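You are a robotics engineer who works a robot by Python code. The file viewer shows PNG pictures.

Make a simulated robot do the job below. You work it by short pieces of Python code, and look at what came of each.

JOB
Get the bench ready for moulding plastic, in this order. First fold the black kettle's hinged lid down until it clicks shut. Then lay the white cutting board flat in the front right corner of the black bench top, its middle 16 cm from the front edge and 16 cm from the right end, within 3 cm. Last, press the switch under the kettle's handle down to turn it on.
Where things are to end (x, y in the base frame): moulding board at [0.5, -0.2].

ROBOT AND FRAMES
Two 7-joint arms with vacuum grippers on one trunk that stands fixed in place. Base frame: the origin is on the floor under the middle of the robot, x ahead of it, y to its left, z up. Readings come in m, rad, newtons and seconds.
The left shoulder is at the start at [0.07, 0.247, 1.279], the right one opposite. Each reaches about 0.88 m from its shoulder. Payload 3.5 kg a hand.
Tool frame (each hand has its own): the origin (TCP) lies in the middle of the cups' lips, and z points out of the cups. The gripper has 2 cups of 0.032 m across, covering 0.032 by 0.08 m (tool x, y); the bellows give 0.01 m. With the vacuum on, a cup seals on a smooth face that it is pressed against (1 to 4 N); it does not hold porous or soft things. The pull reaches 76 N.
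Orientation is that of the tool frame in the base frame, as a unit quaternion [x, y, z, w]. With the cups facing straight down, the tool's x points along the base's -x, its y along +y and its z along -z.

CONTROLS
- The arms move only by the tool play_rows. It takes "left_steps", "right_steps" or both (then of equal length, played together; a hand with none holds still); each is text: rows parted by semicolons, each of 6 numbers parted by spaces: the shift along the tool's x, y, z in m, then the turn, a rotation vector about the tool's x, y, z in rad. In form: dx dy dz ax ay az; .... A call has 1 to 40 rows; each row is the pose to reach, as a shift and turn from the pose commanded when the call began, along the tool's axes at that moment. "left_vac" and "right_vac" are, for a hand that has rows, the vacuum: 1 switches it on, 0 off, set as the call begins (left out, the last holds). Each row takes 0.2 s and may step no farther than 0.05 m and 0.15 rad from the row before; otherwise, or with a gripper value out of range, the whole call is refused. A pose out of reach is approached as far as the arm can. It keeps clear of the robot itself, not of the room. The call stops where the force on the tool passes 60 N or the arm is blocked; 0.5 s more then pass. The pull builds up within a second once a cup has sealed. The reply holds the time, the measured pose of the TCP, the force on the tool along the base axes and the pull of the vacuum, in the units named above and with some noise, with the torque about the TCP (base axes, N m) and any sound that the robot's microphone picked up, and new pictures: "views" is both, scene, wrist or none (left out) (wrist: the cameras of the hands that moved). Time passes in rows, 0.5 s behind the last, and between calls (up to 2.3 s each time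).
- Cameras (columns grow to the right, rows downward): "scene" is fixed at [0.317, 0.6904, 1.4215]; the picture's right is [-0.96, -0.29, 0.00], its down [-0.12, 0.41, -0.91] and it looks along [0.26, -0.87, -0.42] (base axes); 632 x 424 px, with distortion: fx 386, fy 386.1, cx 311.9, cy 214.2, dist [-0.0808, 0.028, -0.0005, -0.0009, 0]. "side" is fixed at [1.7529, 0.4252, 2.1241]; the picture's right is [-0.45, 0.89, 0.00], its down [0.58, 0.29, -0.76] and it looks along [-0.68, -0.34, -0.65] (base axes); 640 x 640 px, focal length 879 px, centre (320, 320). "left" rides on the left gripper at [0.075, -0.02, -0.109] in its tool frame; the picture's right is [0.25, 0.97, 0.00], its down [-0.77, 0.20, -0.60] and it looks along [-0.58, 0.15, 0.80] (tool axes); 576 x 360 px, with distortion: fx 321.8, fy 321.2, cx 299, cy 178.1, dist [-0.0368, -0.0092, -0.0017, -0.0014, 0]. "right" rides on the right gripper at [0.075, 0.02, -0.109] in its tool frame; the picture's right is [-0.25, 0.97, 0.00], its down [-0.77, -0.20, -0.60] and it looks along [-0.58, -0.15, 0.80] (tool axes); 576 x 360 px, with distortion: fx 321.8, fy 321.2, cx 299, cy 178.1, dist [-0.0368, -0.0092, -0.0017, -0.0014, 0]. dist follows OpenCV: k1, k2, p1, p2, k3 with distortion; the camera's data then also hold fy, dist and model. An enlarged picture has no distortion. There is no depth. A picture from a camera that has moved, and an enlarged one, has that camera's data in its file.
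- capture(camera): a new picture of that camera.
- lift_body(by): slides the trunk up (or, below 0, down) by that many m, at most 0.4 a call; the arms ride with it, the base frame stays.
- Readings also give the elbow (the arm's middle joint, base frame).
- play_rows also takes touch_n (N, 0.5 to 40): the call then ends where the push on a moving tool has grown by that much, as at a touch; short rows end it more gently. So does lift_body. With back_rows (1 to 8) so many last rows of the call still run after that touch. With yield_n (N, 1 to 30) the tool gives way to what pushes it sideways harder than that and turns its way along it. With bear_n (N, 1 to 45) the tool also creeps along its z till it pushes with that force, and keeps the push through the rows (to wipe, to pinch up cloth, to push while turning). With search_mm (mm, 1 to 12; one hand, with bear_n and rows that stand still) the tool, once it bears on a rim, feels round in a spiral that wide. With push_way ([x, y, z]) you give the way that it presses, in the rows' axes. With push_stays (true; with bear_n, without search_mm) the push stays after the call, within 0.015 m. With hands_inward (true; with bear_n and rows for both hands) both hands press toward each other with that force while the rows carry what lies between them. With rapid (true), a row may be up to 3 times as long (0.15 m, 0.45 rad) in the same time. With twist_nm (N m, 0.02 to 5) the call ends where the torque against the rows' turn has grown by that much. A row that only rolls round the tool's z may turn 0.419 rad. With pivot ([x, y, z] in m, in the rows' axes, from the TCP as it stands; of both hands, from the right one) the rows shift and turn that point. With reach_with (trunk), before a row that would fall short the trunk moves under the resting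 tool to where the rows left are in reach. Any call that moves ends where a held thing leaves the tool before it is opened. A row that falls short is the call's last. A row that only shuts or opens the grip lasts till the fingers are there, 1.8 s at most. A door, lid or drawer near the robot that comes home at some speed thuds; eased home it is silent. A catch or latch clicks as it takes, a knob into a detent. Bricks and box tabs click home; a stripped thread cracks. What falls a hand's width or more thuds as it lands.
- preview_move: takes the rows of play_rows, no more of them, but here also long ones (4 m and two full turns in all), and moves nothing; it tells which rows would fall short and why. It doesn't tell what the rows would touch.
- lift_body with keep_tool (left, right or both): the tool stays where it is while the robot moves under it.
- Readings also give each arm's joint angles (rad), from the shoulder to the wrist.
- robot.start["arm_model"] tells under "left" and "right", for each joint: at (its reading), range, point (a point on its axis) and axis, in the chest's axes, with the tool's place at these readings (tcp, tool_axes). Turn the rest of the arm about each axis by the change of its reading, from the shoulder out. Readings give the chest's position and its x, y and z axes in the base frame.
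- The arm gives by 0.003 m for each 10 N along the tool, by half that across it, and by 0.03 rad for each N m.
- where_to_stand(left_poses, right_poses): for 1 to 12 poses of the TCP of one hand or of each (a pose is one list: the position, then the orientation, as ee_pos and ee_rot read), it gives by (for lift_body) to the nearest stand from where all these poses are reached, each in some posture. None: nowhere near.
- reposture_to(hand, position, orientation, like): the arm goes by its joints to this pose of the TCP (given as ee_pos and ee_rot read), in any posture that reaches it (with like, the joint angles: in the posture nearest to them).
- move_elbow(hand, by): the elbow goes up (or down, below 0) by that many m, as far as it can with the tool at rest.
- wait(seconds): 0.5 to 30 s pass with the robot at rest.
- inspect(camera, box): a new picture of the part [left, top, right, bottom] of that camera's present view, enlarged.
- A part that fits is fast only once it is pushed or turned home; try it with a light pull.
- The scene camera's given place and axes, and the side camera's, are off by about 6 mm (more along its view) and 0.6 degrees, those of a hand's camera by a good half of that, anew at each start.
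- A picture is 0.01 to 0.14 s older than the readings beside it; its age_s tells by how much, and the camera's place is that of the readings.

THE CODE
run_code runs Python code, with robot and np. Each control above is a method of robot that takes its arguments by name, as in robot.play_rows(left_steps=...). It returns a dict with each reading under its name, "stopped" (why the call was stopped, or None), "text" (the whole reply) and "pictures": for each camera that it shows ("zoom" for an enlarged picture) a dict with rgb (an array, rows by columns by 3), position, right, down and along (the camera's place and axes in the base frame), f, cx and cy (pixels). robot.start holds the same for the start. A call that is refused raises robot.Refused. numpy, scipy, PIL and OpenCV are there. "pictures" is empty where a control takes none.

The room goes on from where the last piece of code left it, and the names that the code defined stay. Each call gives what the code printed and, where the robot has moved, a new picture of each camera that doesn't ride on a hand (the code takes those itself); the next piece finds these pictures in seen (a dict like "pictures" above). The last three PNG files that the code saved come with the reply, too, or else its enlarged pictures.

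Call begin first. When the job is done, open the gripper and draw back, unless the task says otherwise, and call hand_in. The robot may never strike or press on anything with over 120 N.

Request:
begin()

```text
The code runs in /workdir/runs/start0.
clock: 0.0
left_ee_pos: [0.4583, -0.0181, 1.2469]
left_ee_rot: [-0.001, 1.0, 0.0, 0.001]
left_force: [0.6, -0.2, -0.6]
left_wrist_torque: [0.0, 0.02, 0.0]
left_pull: 0.0
left_joint angles: [2.578, -0.044, 0.953, 1.686, 0.764, -0.927, 0.229]
left_elbow: [0.2754, 0.2043, 1.5699]
right_ee_pos: [0.3898, -0.502, 1.2421]
right_ee_rot: [0.001, 1.0, -0.001, 0.0]
right_force: [0.1, -0.7, 0.0]
right_wrist_torque: [-0.03, 0.01, 0.01]
right_pull: 0.0
right_joint angles: [2.707, -0.019, -0.979, 1.946, -0.585, -0.866, -0.463]
right_elbow: [0.2351, -0.2662, 1.5941]
trunk travel left (down, up): [-0.775, 0.065]
chest position: [-0.0003, 0.0005, 1.2786]
chest axes: [[1.0, 0.0002, -0.0001], [-0.0002, 1.0, 0.0002], [0.0001, -0.0002, 1.0]]
at 0 s; pictures: scene, side
```

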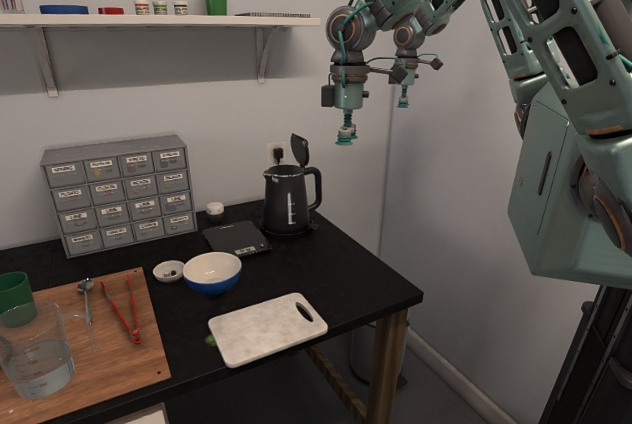

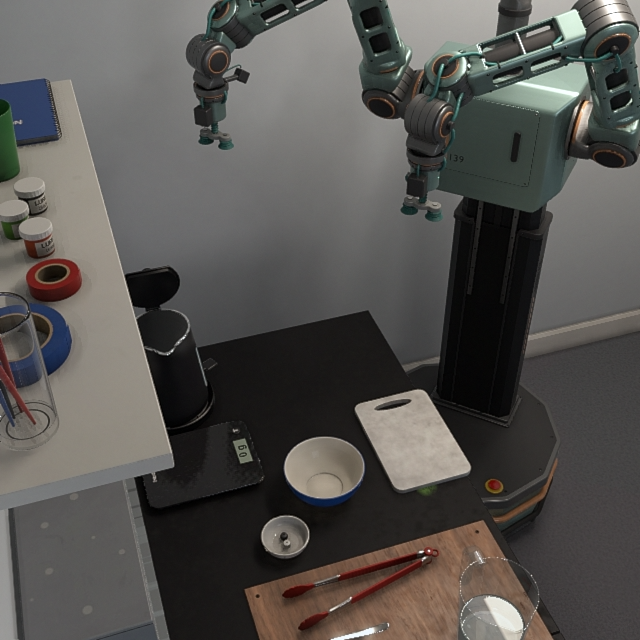

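```python
from PIL import Image
s=robot.start
print(s.keys())
print(s['arm_model'])
for k,p in s['pictures'].items(): print(k,{a:b for a,b in p.items() if a!='rgb'})
def save(p,name,scale=1):
    im=Image.fromarray(p['rgb'].astype(np.uint8))
    if scale!=1: im=im.resize((int(im.width*scale),int(im.height*scale)),Image.LANCZOS)
    im.save(name)
z1=robot.inspect(camera='scene',box=[240,120,350,250])
z2=robot.inspect(camera='side',box=[100,250,260,450])
z3=robot.inspect(camera='scene',box=[190,270,340,380])
print(z1['text'])
```

```text
dict_keys(['stopped', 'text', 'clock', 'left_ee_pos', 'left_ee_rot', 'left_force', 'left_wrist_torque', 'left_pull', 'left_joint angles', 'left_elbow', 'right_ee_pos', 'right_ee_rot', 'right_force', 'right_wrist_torque', 'right_pull', 'right_joint angles', 'right_elbow', 'trunk travel left (down, up)', 'chest position', 'chest axes', 'pictures', 'arm_model'])
{'left': {'at': [2.57715, -0.04276, 0.95365, 1.68512, 0.76463, -0.92729, 0.22777], 'range': [[-1.15192, 2.96706], [-0.40143, 2.56563], [-2.56563, 2.56563], [0.03491, 2.51327], [-1.46608, 1.46608], [-2.00713, 2.00713], [-3.00197, 3.00197]], 'point': [[0.0698, 0.1744, 0.0001], [0.0698, 0.2469, 0.0], [0.1271, 0.2423, 0.0905], [0.2753, 0.2063, 0.2911], [0.3975, -0.0039, 0.2051], [0.4581, -0.0179, 0.1585], [0.4581, -0.0179, 0.1035]], 'axis': [[0.0, -1.0, 0.0002], [-0.845, 0.0001, 0.5348], [-0.5343, 0.0427, -0.8442], [0.7024, 0.5781, -0.4153], [0.5845, -0.1354, 0.8], [-0.2256, -0.9742, -0.0001], [-0.0001, -0.0001, 1.0]], 'slides': [False, False, False, False, False, False, False], 'tcp': [0.4581, -0.0179, -0.0315], 'tool_axes': [[-1.0, -0.0003, -0.0001], [-0.0003, 1.0, 0.0001], [0.0001, 0.0001, -1.0]]}, 'right': {'at': [2.70718, -0.01885, -0.97965, 1.94674, -0.58399, -0.86656, -0.46269], 'range':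 [[-1.15192, 2.96706], [-0.40143, 2.56563], [-2.56563, 2.56563], [0.03491, 2.51327], [-1.46608, 1.46608], [-2.00713, 2.00713], [-3.00197, 3.00197]], 'point': [[0.0698, -0.174, 0.0001], [0.0698, -0.2465, 0.0001], [0.1149, -0.2445, 0.0973], [0.2361, -0.2655, 0.3173], [0.3365, -0.4739, 0.2033], [0.3894, -0.5006, 0.1531], [0.3894, -0.5008, 0.0981]], 'axis': [[0.0, -1.0, 0.0002], [0.9071, -0.0001, -0.4208], [0.4207, 0.019, 0.907], [0.7488, 0.5572, -0.359], [-0.5794, 0.2871, -0.7628], [-0.4471, -0.8945, 0.003], [-0.0003, -0.0032, -1.0]], 'slides': [False, False, False, False, False, False, False], 'tcp': [0.3894, -0.5012, -0.0369], 'tool_axes': [[-1.0, 0.0008, 0.0003], [0.0008, 1.0, -0.0032], [-0.0003, -0.0032, -1.0]]}}
scene {'position': array([0.317 , 0.6904, 1.4215]), 'right': array([-0.958 , -0.2868,  0.    ]), 'down': array([-0.1214,  0.4056, -0.906 ]), 'along': array([ 0.2599, -0.8679, -0.4234]), 'f': 386.0, 'cx': 311.9, 'cy': 214.2, 'fy': 386.1, 'dist': array([-0.0808,  0.028 , -0.0005, -0.0009,  0.    ]), 'model': 'radial', 'age_s': 0.094}
right {'position': array([ 0.3148, -0.4823,  1.35  ]), 'right': array([ 0.2536,  0.9673, -0.0034]), 'down': array([ 0.7701, -0.1997,  0.6058]), 'along': array([ 0.5853, -0.1563, -0.7956]), 'f': 321.8, 'cx': 299.0, 'cy': 178.1, 'fy': 321.2, 'dist': array([-0.0368, -0.0092, -0.0017, -0.0014,  0.    ]), 'model': 'radial', 'age_s': 0.013}
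left {'position': array([ 0.3829, -0.0387,  1.3567]), 'right': array([-2.540e-01,  9.673e-01, -7.000e-04]), 'down': array([0.7712, 0.2029, 0.6034]), 'along': array([ 0.5837,  0.1527, -0.7974]), 'f': 321.8, 'cx': 299.0, 'cy': 178.1, 'fy': 321.2, 'dist': array([-0.0368, -0.0092, -0.0017, -0.0014,  0.    ]), 'model': 'radial', 'age_s': 0.018}
side {'position': array([1.7529, 0.4252, 2.1241]), 'right': array([-0.4498,  0.8932,  0.    ]), 'down': array([ 0.5769,  0.2905, -0.7634]), 'along': array([-0.6818, -0.3433, -0.6459]), 'f': 879.2, 'cx': 320.0, 'cy': 320.0, 'age_s': 0.113}
3.22 times; it has an f, cx and cy of its own
at 0 s; pictures: 002_zoom.png, 003_zoom.png, 004_zoom.png
```

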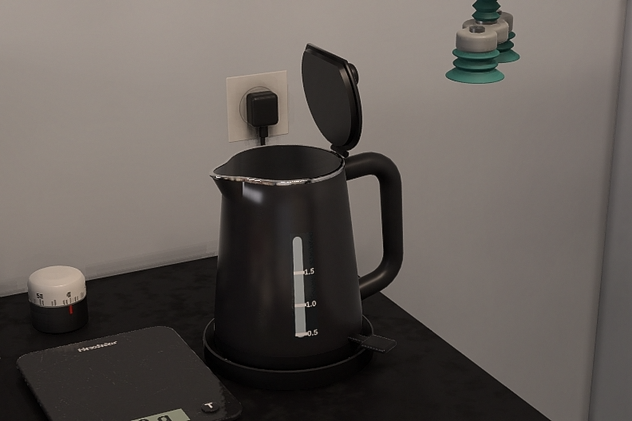

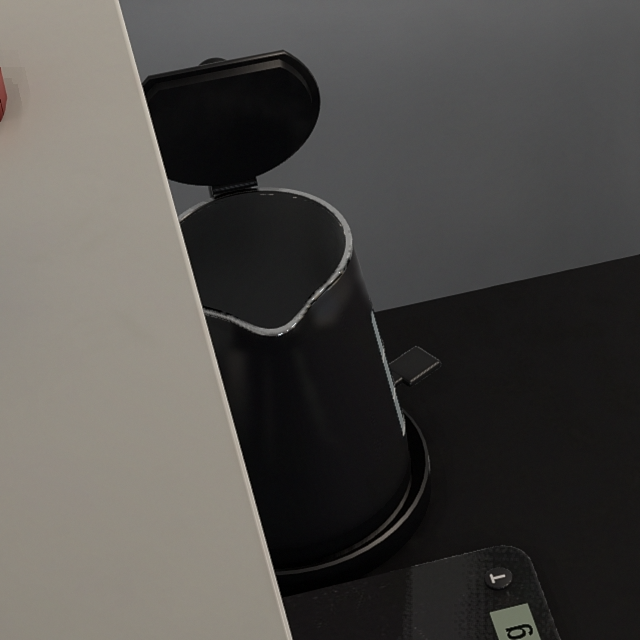

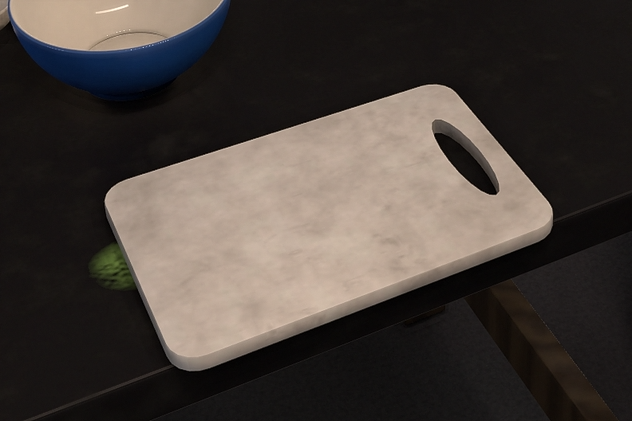

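```python
import cv2
from scipy.spatial.transform import Rotation as Rot
Z={'sk':z1['pictures']['zoom'],'dk':z2['pictures']['zoom'],'sb':z3['pictures']['zoom']}
def ray(p,u,v):
    f=p['f']; fy=p.get('fy',f)
    if 'dist' in p and p['dist'] is not None:
        K=np.array([[f,0,p['cx']],[0,fy,p['cy']],[0,0,1]])
        x,y=cv2.undistortPoints(np.array([[[u,v]]],float),K,np.array(p['dist'],float))[0,0]
    else:
        x=(u-p['cx'])/f; y=(v-p['cy'])/fy
    d=np.array(p['along'])+x*np.array(p['right'])+y*np.array(p['down'])
    return np.array(p['position']),d/np.linalg.norm(d)
def tri(*obs):
    A=np.zeros((3,3));b=np.zeros(3);rs=[]
    for p,u,v in obs:
        o,d=ray(p,u,v); M=np.eye(3)-np.outer(d,d); A+=M;b+=M@o; rs.append((o,M))
    x=np.linalg.solve(A,b)
    return x,[round(float(np.linalg.norm(M@(x-o))),4) for o,M in rs]
def onz(p,u,v,z):
    o,d=ray(p,u,v); return o+d*(z-o[2])/d[2]
def proj(p,X):
    X=np.array(X,float)-p['position']
    x=X@p['right']/(X@p['along']); y=X@p['down']/(X@p['along'])
    if 'dist' in p and p['dist'] is not None:
        k1,k2,p1,p2,k3=p['dist']; r2=x*x+y*y; g=1+k1*r2+k2*r2*r2
        x,y=x*g+2*p1*x*y+p2*(r2+2*x*x), y*g+p1*(r2+2*y*y)+2*p2*x*y
    return np.array([p['cx']+p['f']*x,p['cy']+p.get('fy',p['f'])*y])
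np.set_printoptions(precision=4,suppress=True)
S=s['pictures']
save(S['right'],'r.png',2);save(S['left'],'l.png',2)
print('spout',tri((Z['sk'],211,175),(Z['dk'],283,332)))
print('hinge',tri((Z['sk'],342,153),(Z['dk'],234,187)))
print('switch',tri((Z['sk'],380,343),(Z['dk'],415,364)))
print('corner',tri((S['scene'],423,293),(S['side'],368,311)))
```

```text
spout (array([ 0.7992, -0.3715,  1.0204]), [0.002, 0.002])
hinge (array([ 0.699 , -0.4763,  1.0185]), [0.003, 0.003])
switch (array([ 0.6352, -0.4011,  0.8457]), [0.0022, 0.0022])
corner (array([ 0.2726, -0.1934,  0.7989]), [0.0008, 0.0008])
at 0 s; pictures: r.png, l.png
```

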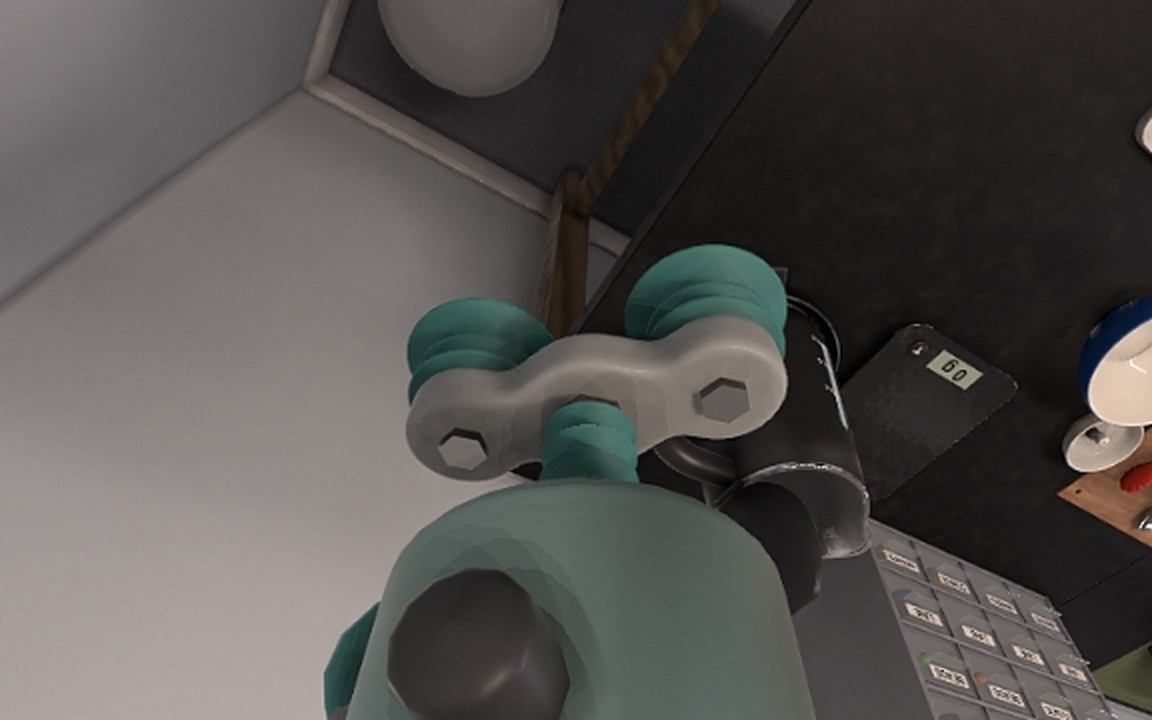

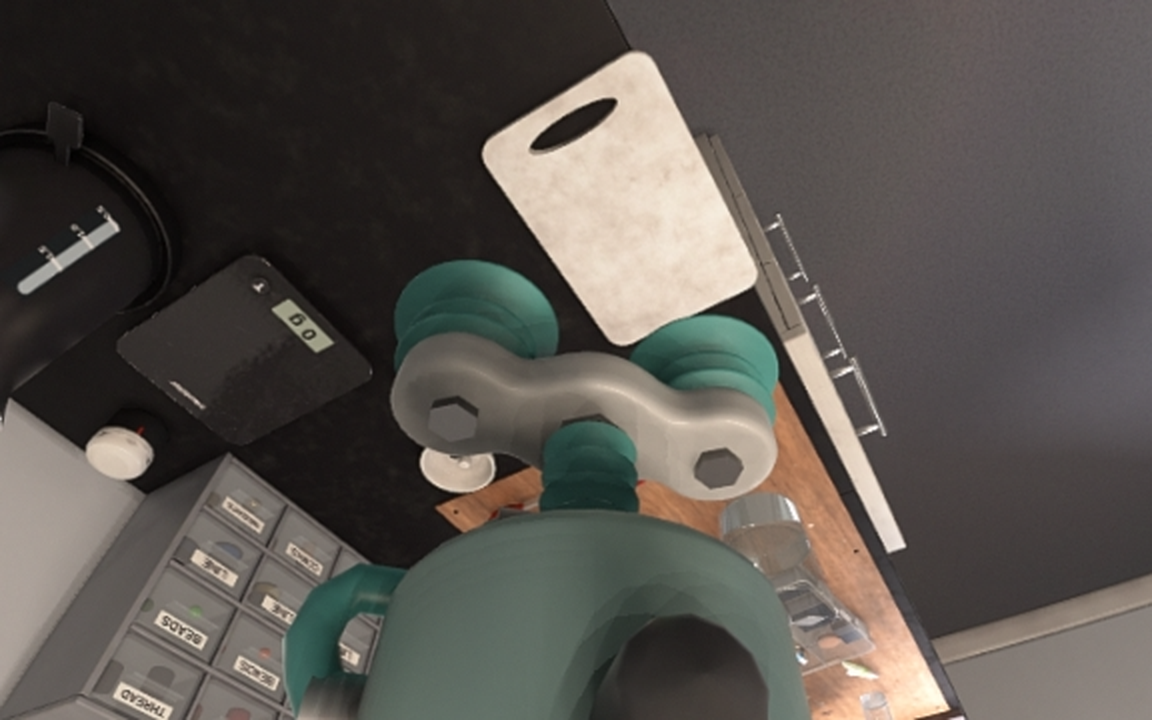

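```python
zb=0.80
for nm,p,pts in [('scene',S['scene'],[(423,293),(330,222),(170,383),(327,329)]),('side',S['side'],[(368,311),(200,347),(405,381),(520,570)]),('right',S['right'],[(400,0),(295,152)]),('left',S['left'],[(303,0),(316,25)])]:
    print(nm,[onz(p,u,v,zb) for u,v in pts])
print('board scene',[onz(Z['sb'],u,v,0.812) for u,v in [(98,188),(448,78),(562,220),(180,367)]])
print('board side',[onz(S['side'],u,v,0.812) for u,v in [(352,404),(425,387),(473,470),(396,493)]])
print('board left',[onz(S['left'],u/2,v/2,0.812) for u,v in [(475,145),(645,42),(765,283),(618,353)]])
print('lid tips',tri((Z['sk'],308,45),(Z['dk'],140,80)),tri((Z['sk'],347,62),(Z['dk'],287,52)))
print('shelf',tri((S['scene'],320,19),(S['side'],70,80)),tri((S['scene'],320,19),(S['side'],172,455)))
a=robot.inspect(camera='scene',box=[270,125,335,195])
b=robot.inspect(camera='side',box=[110,255,220,365])
c=robot.inspect(camera='left',box=[0,30,120,160])
Z['sk2']=a['pictures']['zoom'];Z['dk2']=b['pictures']['zoom'];Z['lk']=c['pictures']['zoom']
def gam(p,name,g=0.55,scale=1):
    im=Image.fromarray((255*(p['rgb']/255.)**g).astype(np.uint8))
    if scale!=1: im=im.resize((int(im.width*scale),int(im.height*scale)),Image.LANCZOS)
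    im.save(name)
gam(Z['sk2'],'a.png');gam(Z['dk2'],'b.png');gam(Z['lk'],'c.png')
```

```text
scene [array([ 0.2723, -0.1931,  0.8   ]), array([ 0.616 , -0.5382,  0.8   ]), array([0.7412, 0.2572, 0.8   ]), array([0.4831, 0.0127, 0.8   ])]
side [array([ 0.2749, -0.1922,  0.8   ]), array([ 0.5607, -0.4774,  0.8   ]), array([ 0.4546, -0.0234,  0.8   ]), array([0.8015, 0.337 , 0.8   ])]
right [array([ 0.4274, -0.3541,  0.8   ]), array([ 0.6531, -0.5813,  0.8   ])]
left [array([ 0.4558, -0.0134,  0.8   ]), array([0.4853, 0.0162, 0.8   ])]
board scene [array([0.7613, 0.0781, 0.812 ]), array([ 0.5857, -0.0945,  0.812 ]), array([0.4734, 0.0223, 0.812 ]), array([0.6431, 0.1928, 0.812 ])]
board side [array([ 0.5791, -0.0914,  0.812 ]), array([0.4641, 0.0255, 0.812 ]), array([0.6344, 0.1914, 0.812 ]), array([0.7522, 0.0809, 0.812 ])]
board left [array([ 0.5896, -0.0932,  0.812 ]), array([0.4749, 0.0231, 0.812 ]), array([0.6529, 0.2011, 0.812 ]), array([0.7721, 0.085 , 0.812 ])]
lid tips (array([ 0.7412, -0.498 ,  1.1228]), [0.0029, 0.0029]) (array([ 0.68  , -0.4358,  1.124 ]), [0.0034, 0.0034])
shelf (array([ 0.6777, -0.5957,  1.4686]), [0.005, 0.005]) (array([ 0.8205, -0.2419,  1.2734]), [0.3007, 0.3007])
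at 0 s; pictures: a.png, b.png, c.png
```

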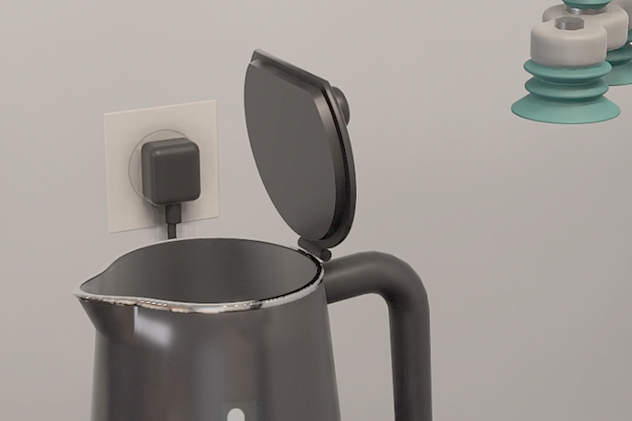

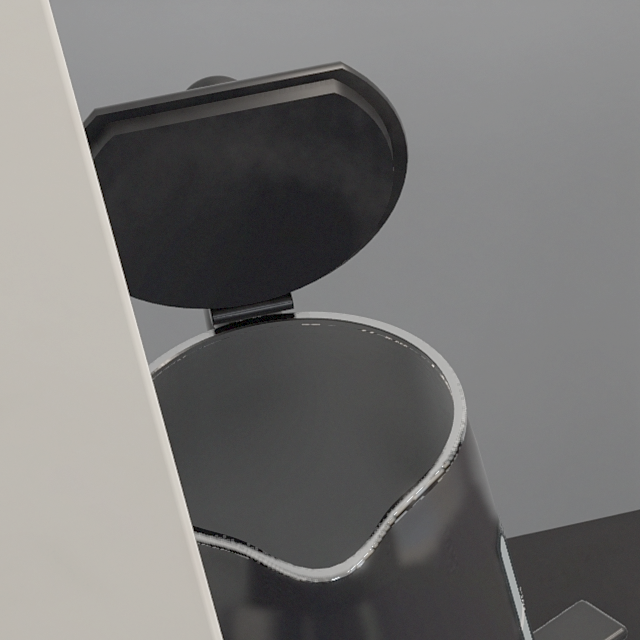

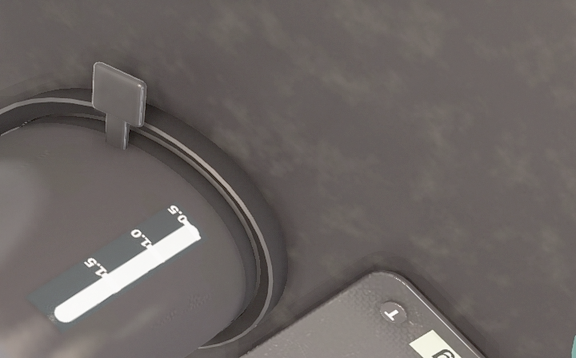

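```python
a=robot.inspect(camera='scene',box=[300,0,460,160])
b=robot.inspect(camera='side',box=[150,10,300,160])
c=robot.inspect(camera='side',box=[350,70,500,230])
print('room corner',onz(S['right'],152,44,0),onz(S['right'],0,154,0.08),onz(S['scene'],510,420,0),onz(S['side'],640,335,0))
print('shelf edge', onz(S['side'],70,80,1.47),onz(S['side'],172,455,1.47))
U=np.array([np.cos(np.radians(44.7)),np.sin(np.radians(44.7)),0]);V=np.array([U[1],-U[0],0]);C0=np.array([0.274,-0.193,0]);UP=np.array([0,0,1.])
def uv(p): p=np.array(p)-C0; return np.array([p@U,p@V,p[2]])
def W(u,v,z): return C0+u*U+v*V+z*UP
print(uv(onz(S['right'],152,44,0)),uv(onz(S['right'],0,154,0.08)),uv(onz(S['side'],70,80,1.47)),uv(onz(S['side'],172,455,1.47)))
print(uv(s['right_ee_pos']),uv(s['left_ee_pos']))
```

```text
room corner [ 0.4984 -1.1498  0.    ] [ 0.7409 -2.1112  0.08  ] [-0.174  -0.5309  0.    ] [-0.941   0.3825  0.    ]
shelf edge [ 0.6894 -0.5863  1.47  ] [1.3093 0.0403 1.47  ]
[-0.5135  0.838   0.    ] [-1.0174  1.6919  0.08  ] [0.0186 0.5717 1.47  ] [0.9    0.5624 1.47  ]
[-0.135   0.3011  1.2421] [0.254  0.0053 1.2469]
at 0 s; pictures: 008_zoom.png, 009_zoom.png, 010_zoom.png
```

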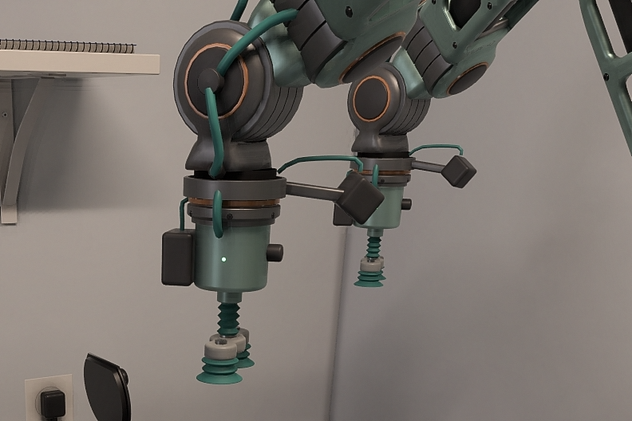

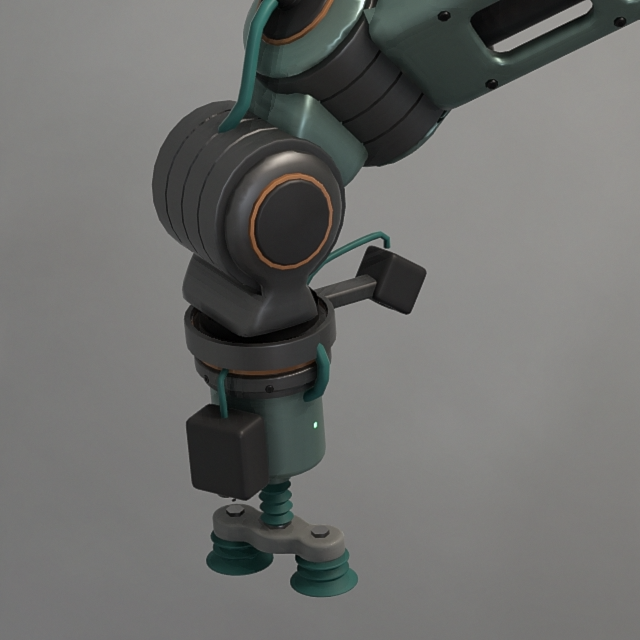

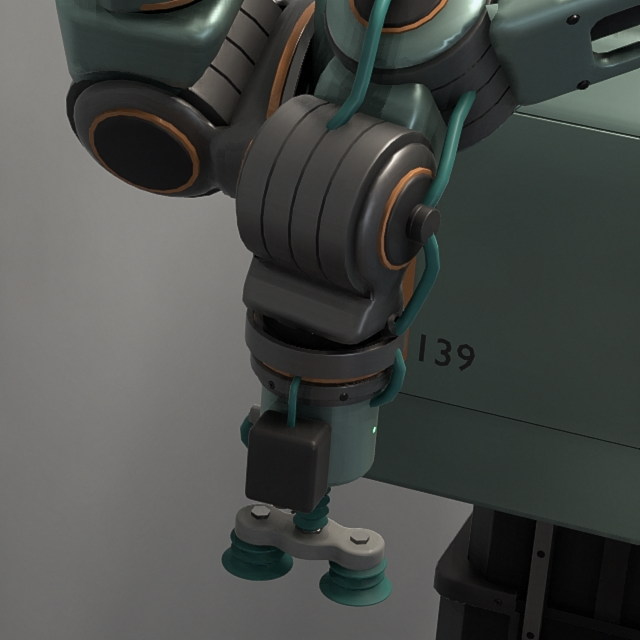

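```python
last=dict(s)
CMD={h:(np.array(s[h+'_ee_pos']),Rot.from_quat(s[h+'_ee_rot'])) for h in ('left','right')}
def meas(h): return np.array(last[h+'_ee_pos']),Rot.from_quat(last[h+'_ee_rot'])
def rows_for(h,poses,start=None):
    p0,R0=start or CMD[h]
    return '; '.join(' '.join('%.5f'%x for x in np.r_[R0.inv().apply(p-p0),(R0.inv()*R).as_rotvec()]) for p,R in poses)
def interp(a,b,step=0.03,rstep=0.1,ease=True):
    (p0,R0),(p1,R1)=a,b
    rv=(R0.inv()*R1).as_rotvec()
    n=max(1,int(np.ceil(max(np.linalg.norm(p1-p0)/step,np.linalg.norm(rv)/rstep))))
    return [(p0+(p1-p0)*k/n,R0*Rot.from_rotvec(rv*k/n)) for k in range(1,n+1)]
def rep(r,h):
    p=np.array(r[h+'_ee_pos'])
    print('t',r['clock'],'stop',r['stopped'],'pos',p,'uvz',uv(p),'F',r[h+'_force'],'T',r[h+'_wrist_torque'],'pull',r[h+'_pull'])
    for l in r['text'].split('\n'):
        if not any(l.startswith(k) for k in ('clock','left_','right_','trunk','chest')): print('   >',l)
def play(h,poses,vac=None,**kw):
    global last
    args={h+'_steps':rows_for(h,poses)}
    if vac is not None: args[h+'_vac']=vac
    r=robot.play_rows(**args,**kw); last=r
    p,R=meas(h)
    err=np.linalg.norm(p-poses[-1][0]); aerr=(R.inv()*poses[-1][1]).magnitude()
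    if r['stopped'] or err>0.008 or any(k in kw for k in('bear_n','yield_n')): CMD[h]=(p,R)
    else: CMD[h]=poses[-1]
    rep(r,h); print('   err %.4f %.3f'%(err,aerr),'q',np.array(r[h+'_joint angles']),'elbow',uv(r[h+'_elbow']))
    return r
def goto(h,p,R=None,step=0.03,rstep=0.1,**kw):
    R=R if R is not None else CMD[h][1]
    return play(h,interp(CMD[h],(np.array(p,float),R),step,rstep),**kw)
def prev(h,poses):
    r=robot.preview_move(**{h+'_steps':rows_for(h,poses)}); print(r['text']); return r
def Rtool(fwd,tilt=0):
    # fwd: horizontal way the camera looks (-x tool); tilt: cups swing toward fwd
    f=np.array(fwd,float);f/=np.linalg.norm(f);t=np.radians(tilt)
    z=np.sin(t)*f-np.cos(t)*UP; x=-np.cos(t)*f-np.sin(t)*UP
    return Rot.from_matrix(np.c_[x,np.cross(z,x),z])
print(uv([0.699,-0.4763,1.0185]),uv([0.7992,-0.3715,1.0204]),uv([0.6352,-0.4011,0.8457]))
for t in (0,30,45,60):
    print(t);prev('right',[(W(0.0,0.45,1.2),Rtool(U,t)),(W(0.06,0.5,1.09),Rtool(U,t)),(W(0.17,0.5,1.03),Rtool(U,0))])
```

```text
[0.1028 0.5003 1.0185] [0.2478 0.4963 1.0204] [0.1104 0.402  0.8457]
0
right hand would fall short: row 3 (row 3: the arm is stretched; short by 0.017 m and 0.0 rad; no clear posture reaches the last pose from here; it does with the tool turned by [-0.367, -0.367, 0.0] rad about the base axes; with reach_with the robot looks for a place from which the rows are in reach)
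30
right hand would fall short: row 3 (row 3: the arm is stretched; short by 0.009 m and 0.035 rad; no clear posture reaches the last pose from here; it does with the tool turned by [-0.367, -0.367, 0.0] rad about the base axes; with reach_with the robot looks for a place from which the rows are in reach)
45
right hand would fall short: row 3 (row 3: the arm is stretched; short by 0.008 m and 0.052 rad; no clear posture reaches the last pose from here; it does with the tool turned by [-0.367, -0.367, 0.0] rad about the base axes; with reach_with the robot looks for a place from which the rows are in reach)
60
right hand would fall short: row 3 (row 3: the arm is stretched; short by 0.007 m and 0.052 rad; no clear posture reaches the last pose from here; it does with the tool turned by [-0.367, -0.367, 0.0] rad about the base axes; with reach_with the robot looks for a place from which the rows are in reach)
at 0 s; pictures: scene, side
```

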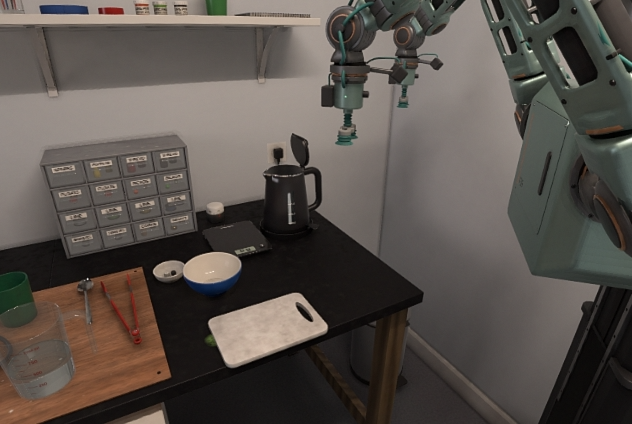

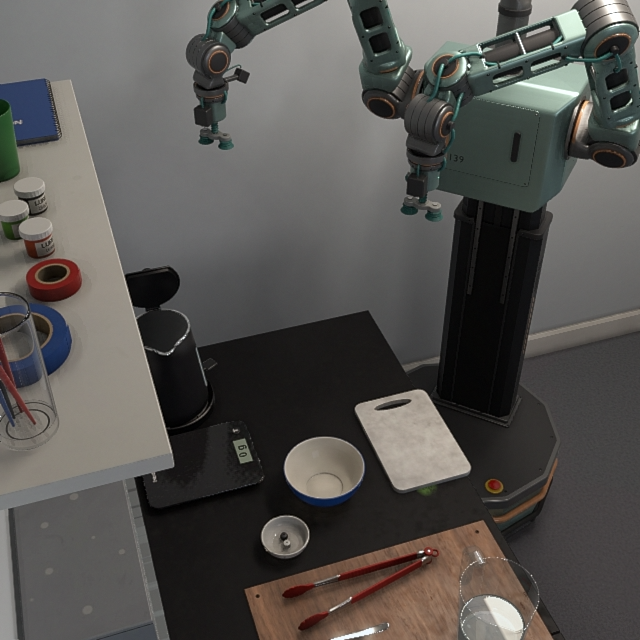

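```python
for t in (10,15,20,30):
    print(t);prev('right',[(W(-0.04,0.46,1.17),Rtool(U,45)),(W(0.06,0.5,1.09),Rtool(U,45)),(W(0.17,0.5,1.03),Rtool(U,t))])
r=goto('right',W(-0.04,0.46,1.17),Rtool(U,45),step=0.02,rstep=0.08,views='wrist')
P1=r['pictures']['right'];gam(P1,'a.png',0.7,2)
```

```text
10
every row is in reach
15
every row is in reach
20
every row is in reach
30
every row is in reach
t 3.5 stop None pos [ 0.5691 -0.5464  1.1715] uvz [-0.0388  0.4588  1.1715] F [-0.8, -0.5, 0.0] T [0.01, 0.04, -0.02] pull 0.1
   > right joints allow a turn about the tool's z of: [5.061, -2.269]
   err 0.0023 0.004 q [ 2.457  0.721 -0.576  1.302 -0.981 -0.693 -0.934] elbow [-0.2298  0.1988  1.4616]
at 3 s; pictures: scene, side, a.png
```

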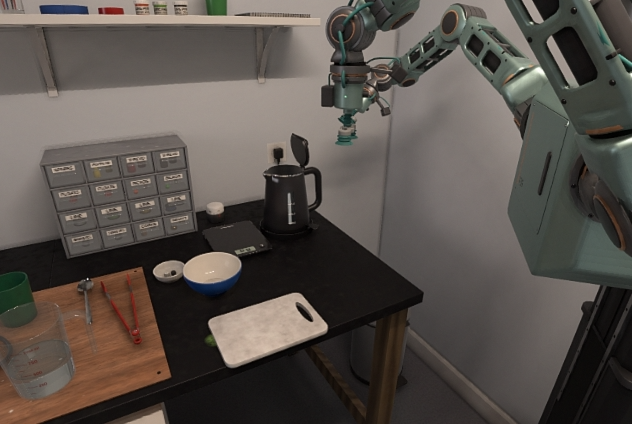

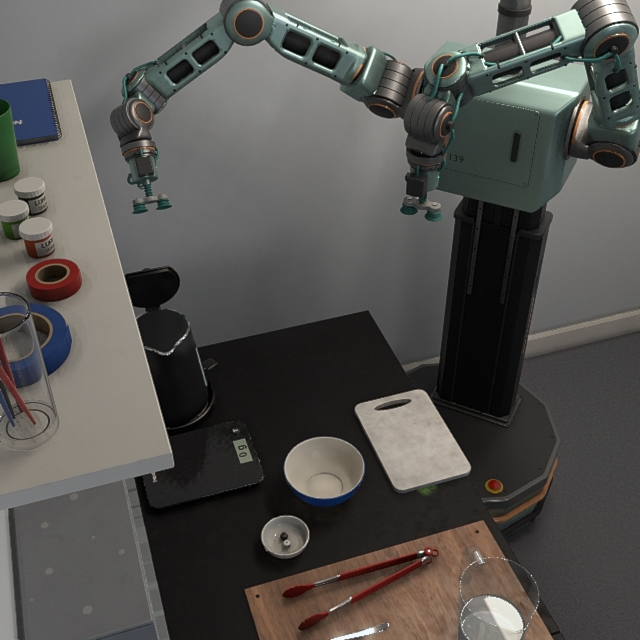

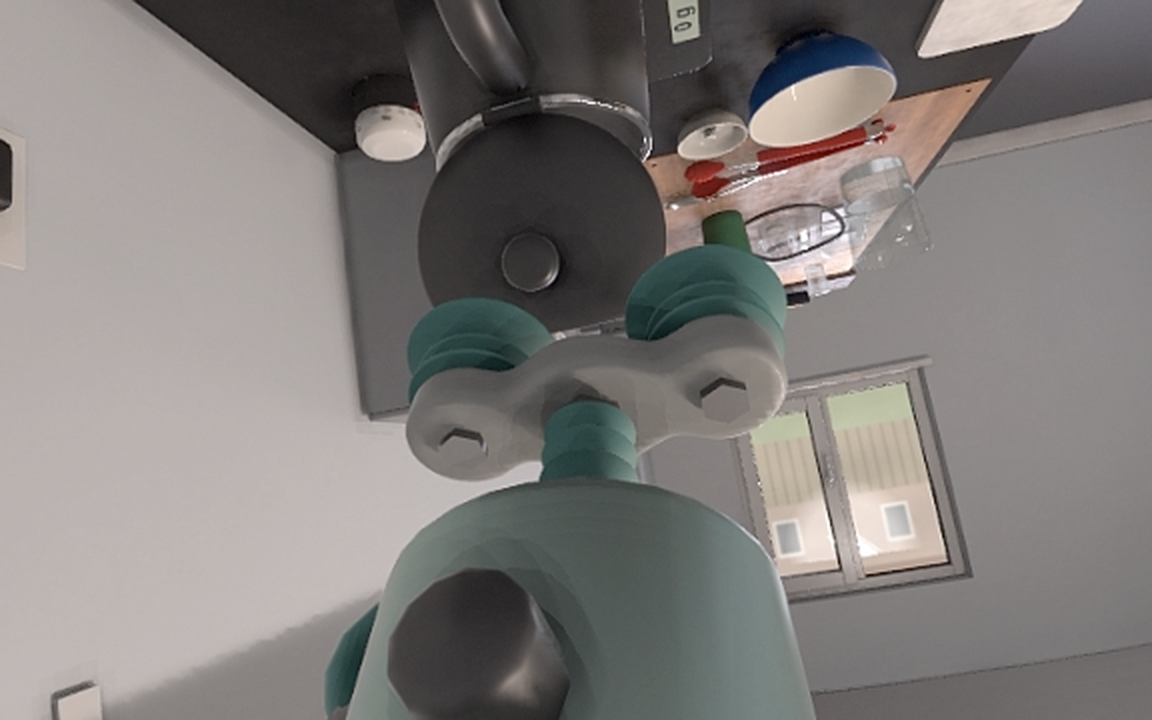

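```python
a=robot.inspect(camera='right',box=[185,30,355,180]);Z['rk']=a['pictures']['zoom'];gam(Z['rk'],'a.png',0.6)
prev('left',[(np.array([0.42,0.03,1.22]),Rtool([0.75,-0.66,0],35))])
r=goto('left',[0.42,0.03,1.22],Rtool([0.75,-0.66,0],35),step=0.02,rstep=0.1,views='wrist')
P2=r['pictures']['left'];gam(P2,'b.png',0.7,2)
```

```text
every row is in reach
t 5.9 stop None pos [0.4197 0.0301 1.2212] uvz [ 0.2605 -0.0561  1.2212] F [0.2, -0.1, -0.4] T [-0.01, 0.02, 0.0] pull 0.1
   > left joints allow a turn about the tool's z of: [2.618, -3.142]
   err 0.0012 0.006 q [ 2.688  0.321  0.929  2.361  0.506 -0.028 -0.262] elbow [ 0.3456 -0.4     1.5816]
at 6 s; pictures: scene, side, a.png, b.png
```

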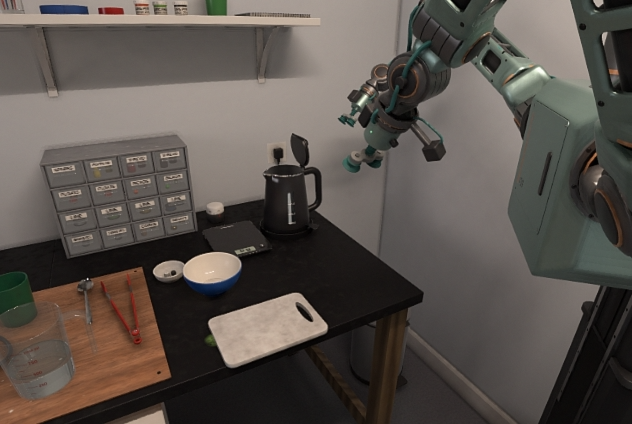

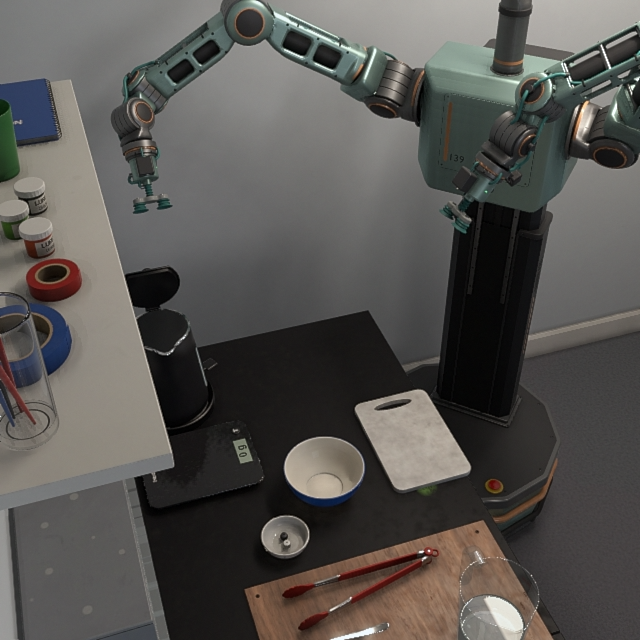

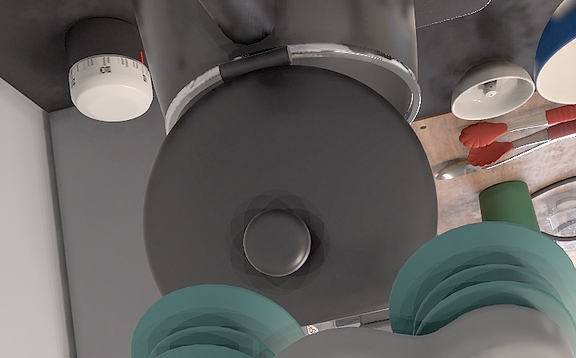

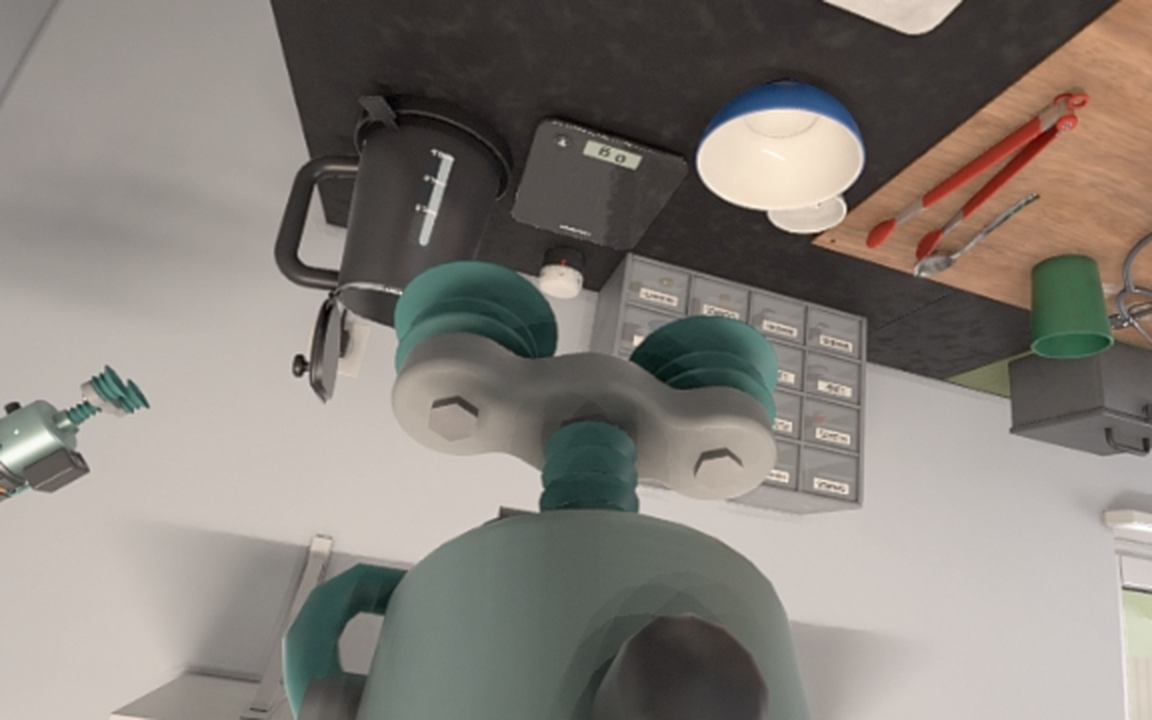

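```python
r=goto('left',[0.44,0.0,1.20],Rtool([0.87,-0.5,0],40),step=0.02,rstep=0.1,views='wrist')
P2=r['pictures']['left'];gam(P2,'b.png',0.7,2)
c=proj(P2,W(0.13,0.5,1.0));print(c)
a=robot.inspect(camera='left',box=[int(c[0]-85),int(c[1]-100),int(c[0]+85),int(c[1]+80)]);Z['lk2']=a['pictures']['zoom'];gam(Z['lk2'],'a.png',0.6,2)
```

```text
t 7.0 stop None pos [ 0.4395 -0.0002  1.2017] uvz [ 0.2533 -0.0206  1.2017] F [-0.8, 0.3, -0.3] T [-0.02, 0.01, 0.05] pull 0.2
   > left joints allow a turn about the tool's z of: [2.967, -2.967]
   err 0.0018 0.006 q [2.653 0.127 0.942 2.328 0.569 0.164 0.031] elbow [ 0.3072 -0.3405  1.5876]
[133.8373  95.776 ]
Traceback (most recent call last):
  File "code8", line 5, in <module>
    a=robot.inspect(camera='left',box=[int(c[0]-85),int(c[1]-100),int(c[0]+85),int(c[1]+80)]);Z['lk2']=a['pictures']['zoom'];gam(Z['lk2'],'a.png',0.6,2)
Refused: -4 is not a number from 0 to 360
at 7 s; pictures: scene, side, b.png
```

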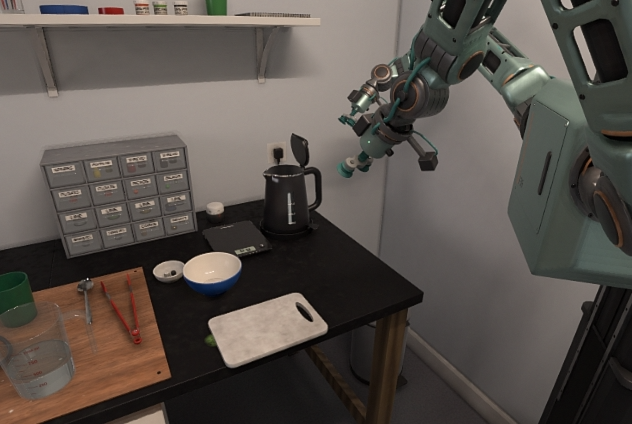

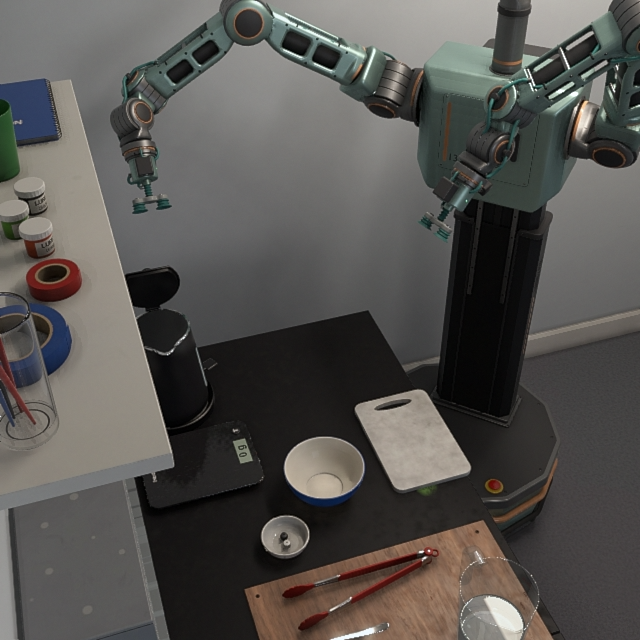

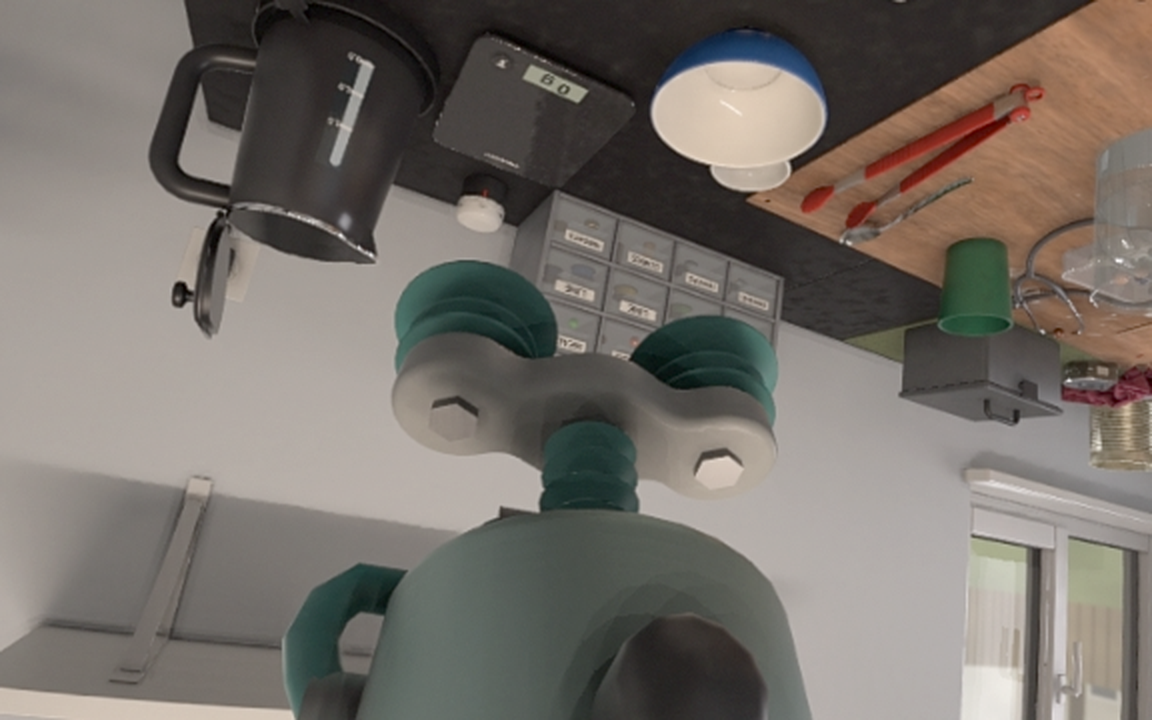

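```python
a=robot.inspect(camera='left',box=[60,70,200,180]);Z['lk2']=a['pictures']['zoom'];gam(Z['lk2'],'a.png',0.6,2)
x,e=tri((Z['rk'],277,242),(P2,175/2,293/2));print('knob top',uv(x),e)
x,e=tri((Z['rk'],255,61),(P2,222/2,215/2),(Z['dk2'],252,313),(Z['sk2'],314,249));print('hinge',uv(x),e)
x,e=tri((Z['rk'],255,61),(P2,222/2,215/2));print('hinge',uv(x),e)
x,e=tri((P2,376/2,260/2),(Z['dk2'],328,579),(Z['sk2'],76,293));print('spout',uv(x),e)
```

```text
knob top [0.0844 0.4998 1.1126] [0.002, 0.002]
hinge [0.1054 0.501  1.0265] [0.0018, 0.0092, 0.0084, 0.0029]
hinge [0.0999 0.5    1.0334] [0.0013, 0.0013]
spout [0.2438 0.5023 1.0235] [0.0107, 0.0079, 0.0031]
at 7 s; pictures: a.png
```

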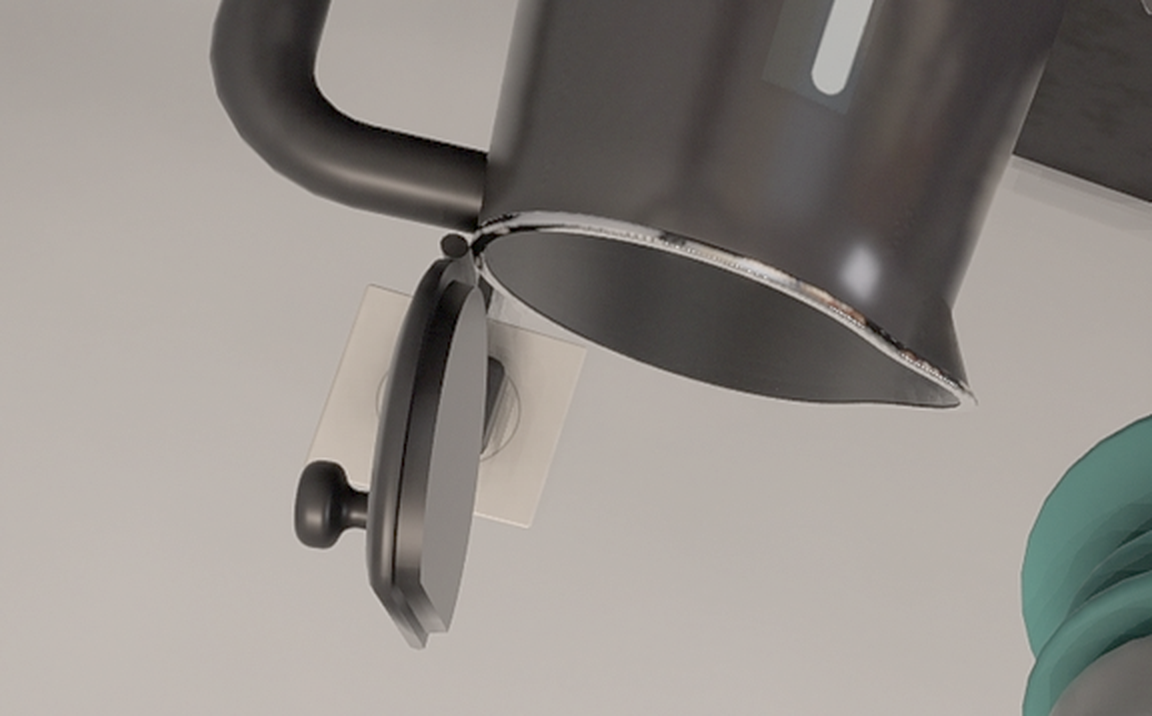

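```python
H=W(0.101,0.500,1.028)
def lidpose(th,off=0,r=0.05,tilt=None):
    t=np.radians(th); d=np.cos(t)*U+np.sin(t)*UP; n=-np.sin(t)*U+np.cos(t)*UP
    return H+r*d+(0.008+off)*n, Rtool(U,th if tilt is None else tilt)
def tiltf(th): return np.interp(th,[0,20,60,82],[4,20,60,70])
arc=[lidpose(th,0,tilt=tiltf(th)) for th in (82,70,60,50,40,30,20,10,0)]
prev('right',[lidpose(82,0.035,tilt=70)]+arc)
r=goto('right',*lidpose(82,0.035,tilt=70),step=0.015,rstep=0.06,views='wrist')
gam(r['pictures']['right'],'b.png',0.6,2)
def lidview(name='a.png',box=[30,50,230,190]):
    a=robot.inspect(camera='left',box=box);p=a['pictures']['zoom']
    im=Image.fromarray((255*(p['rgb']/255.)**0.6).astype(np.uint8)).rotate(180); im=im.resize((im.width*2,im.height*2),Image.LANCZOS); im.save(name); return p
lidview();
```

```text
every row is in reach
t 9.6 stop None pos [ 0.6718 -0.502   1.0834] uvz [0.0654 0.4994 1.0834] F [0.6, -0.5, -0.8] T [-0.02, -0.05, 0.02] pull 0.1
   > right joints allow a turn about the tool's z of: [5.585, -2.443]
   err 0.0006 0.004 q [ 1.719  0.911  0.251  0.824 -1.112 -0.581 -0.862] elbow [-0.2151  0.2516  1.2841]
at 10 s; pictures: scene, side, b.png, a.png
```

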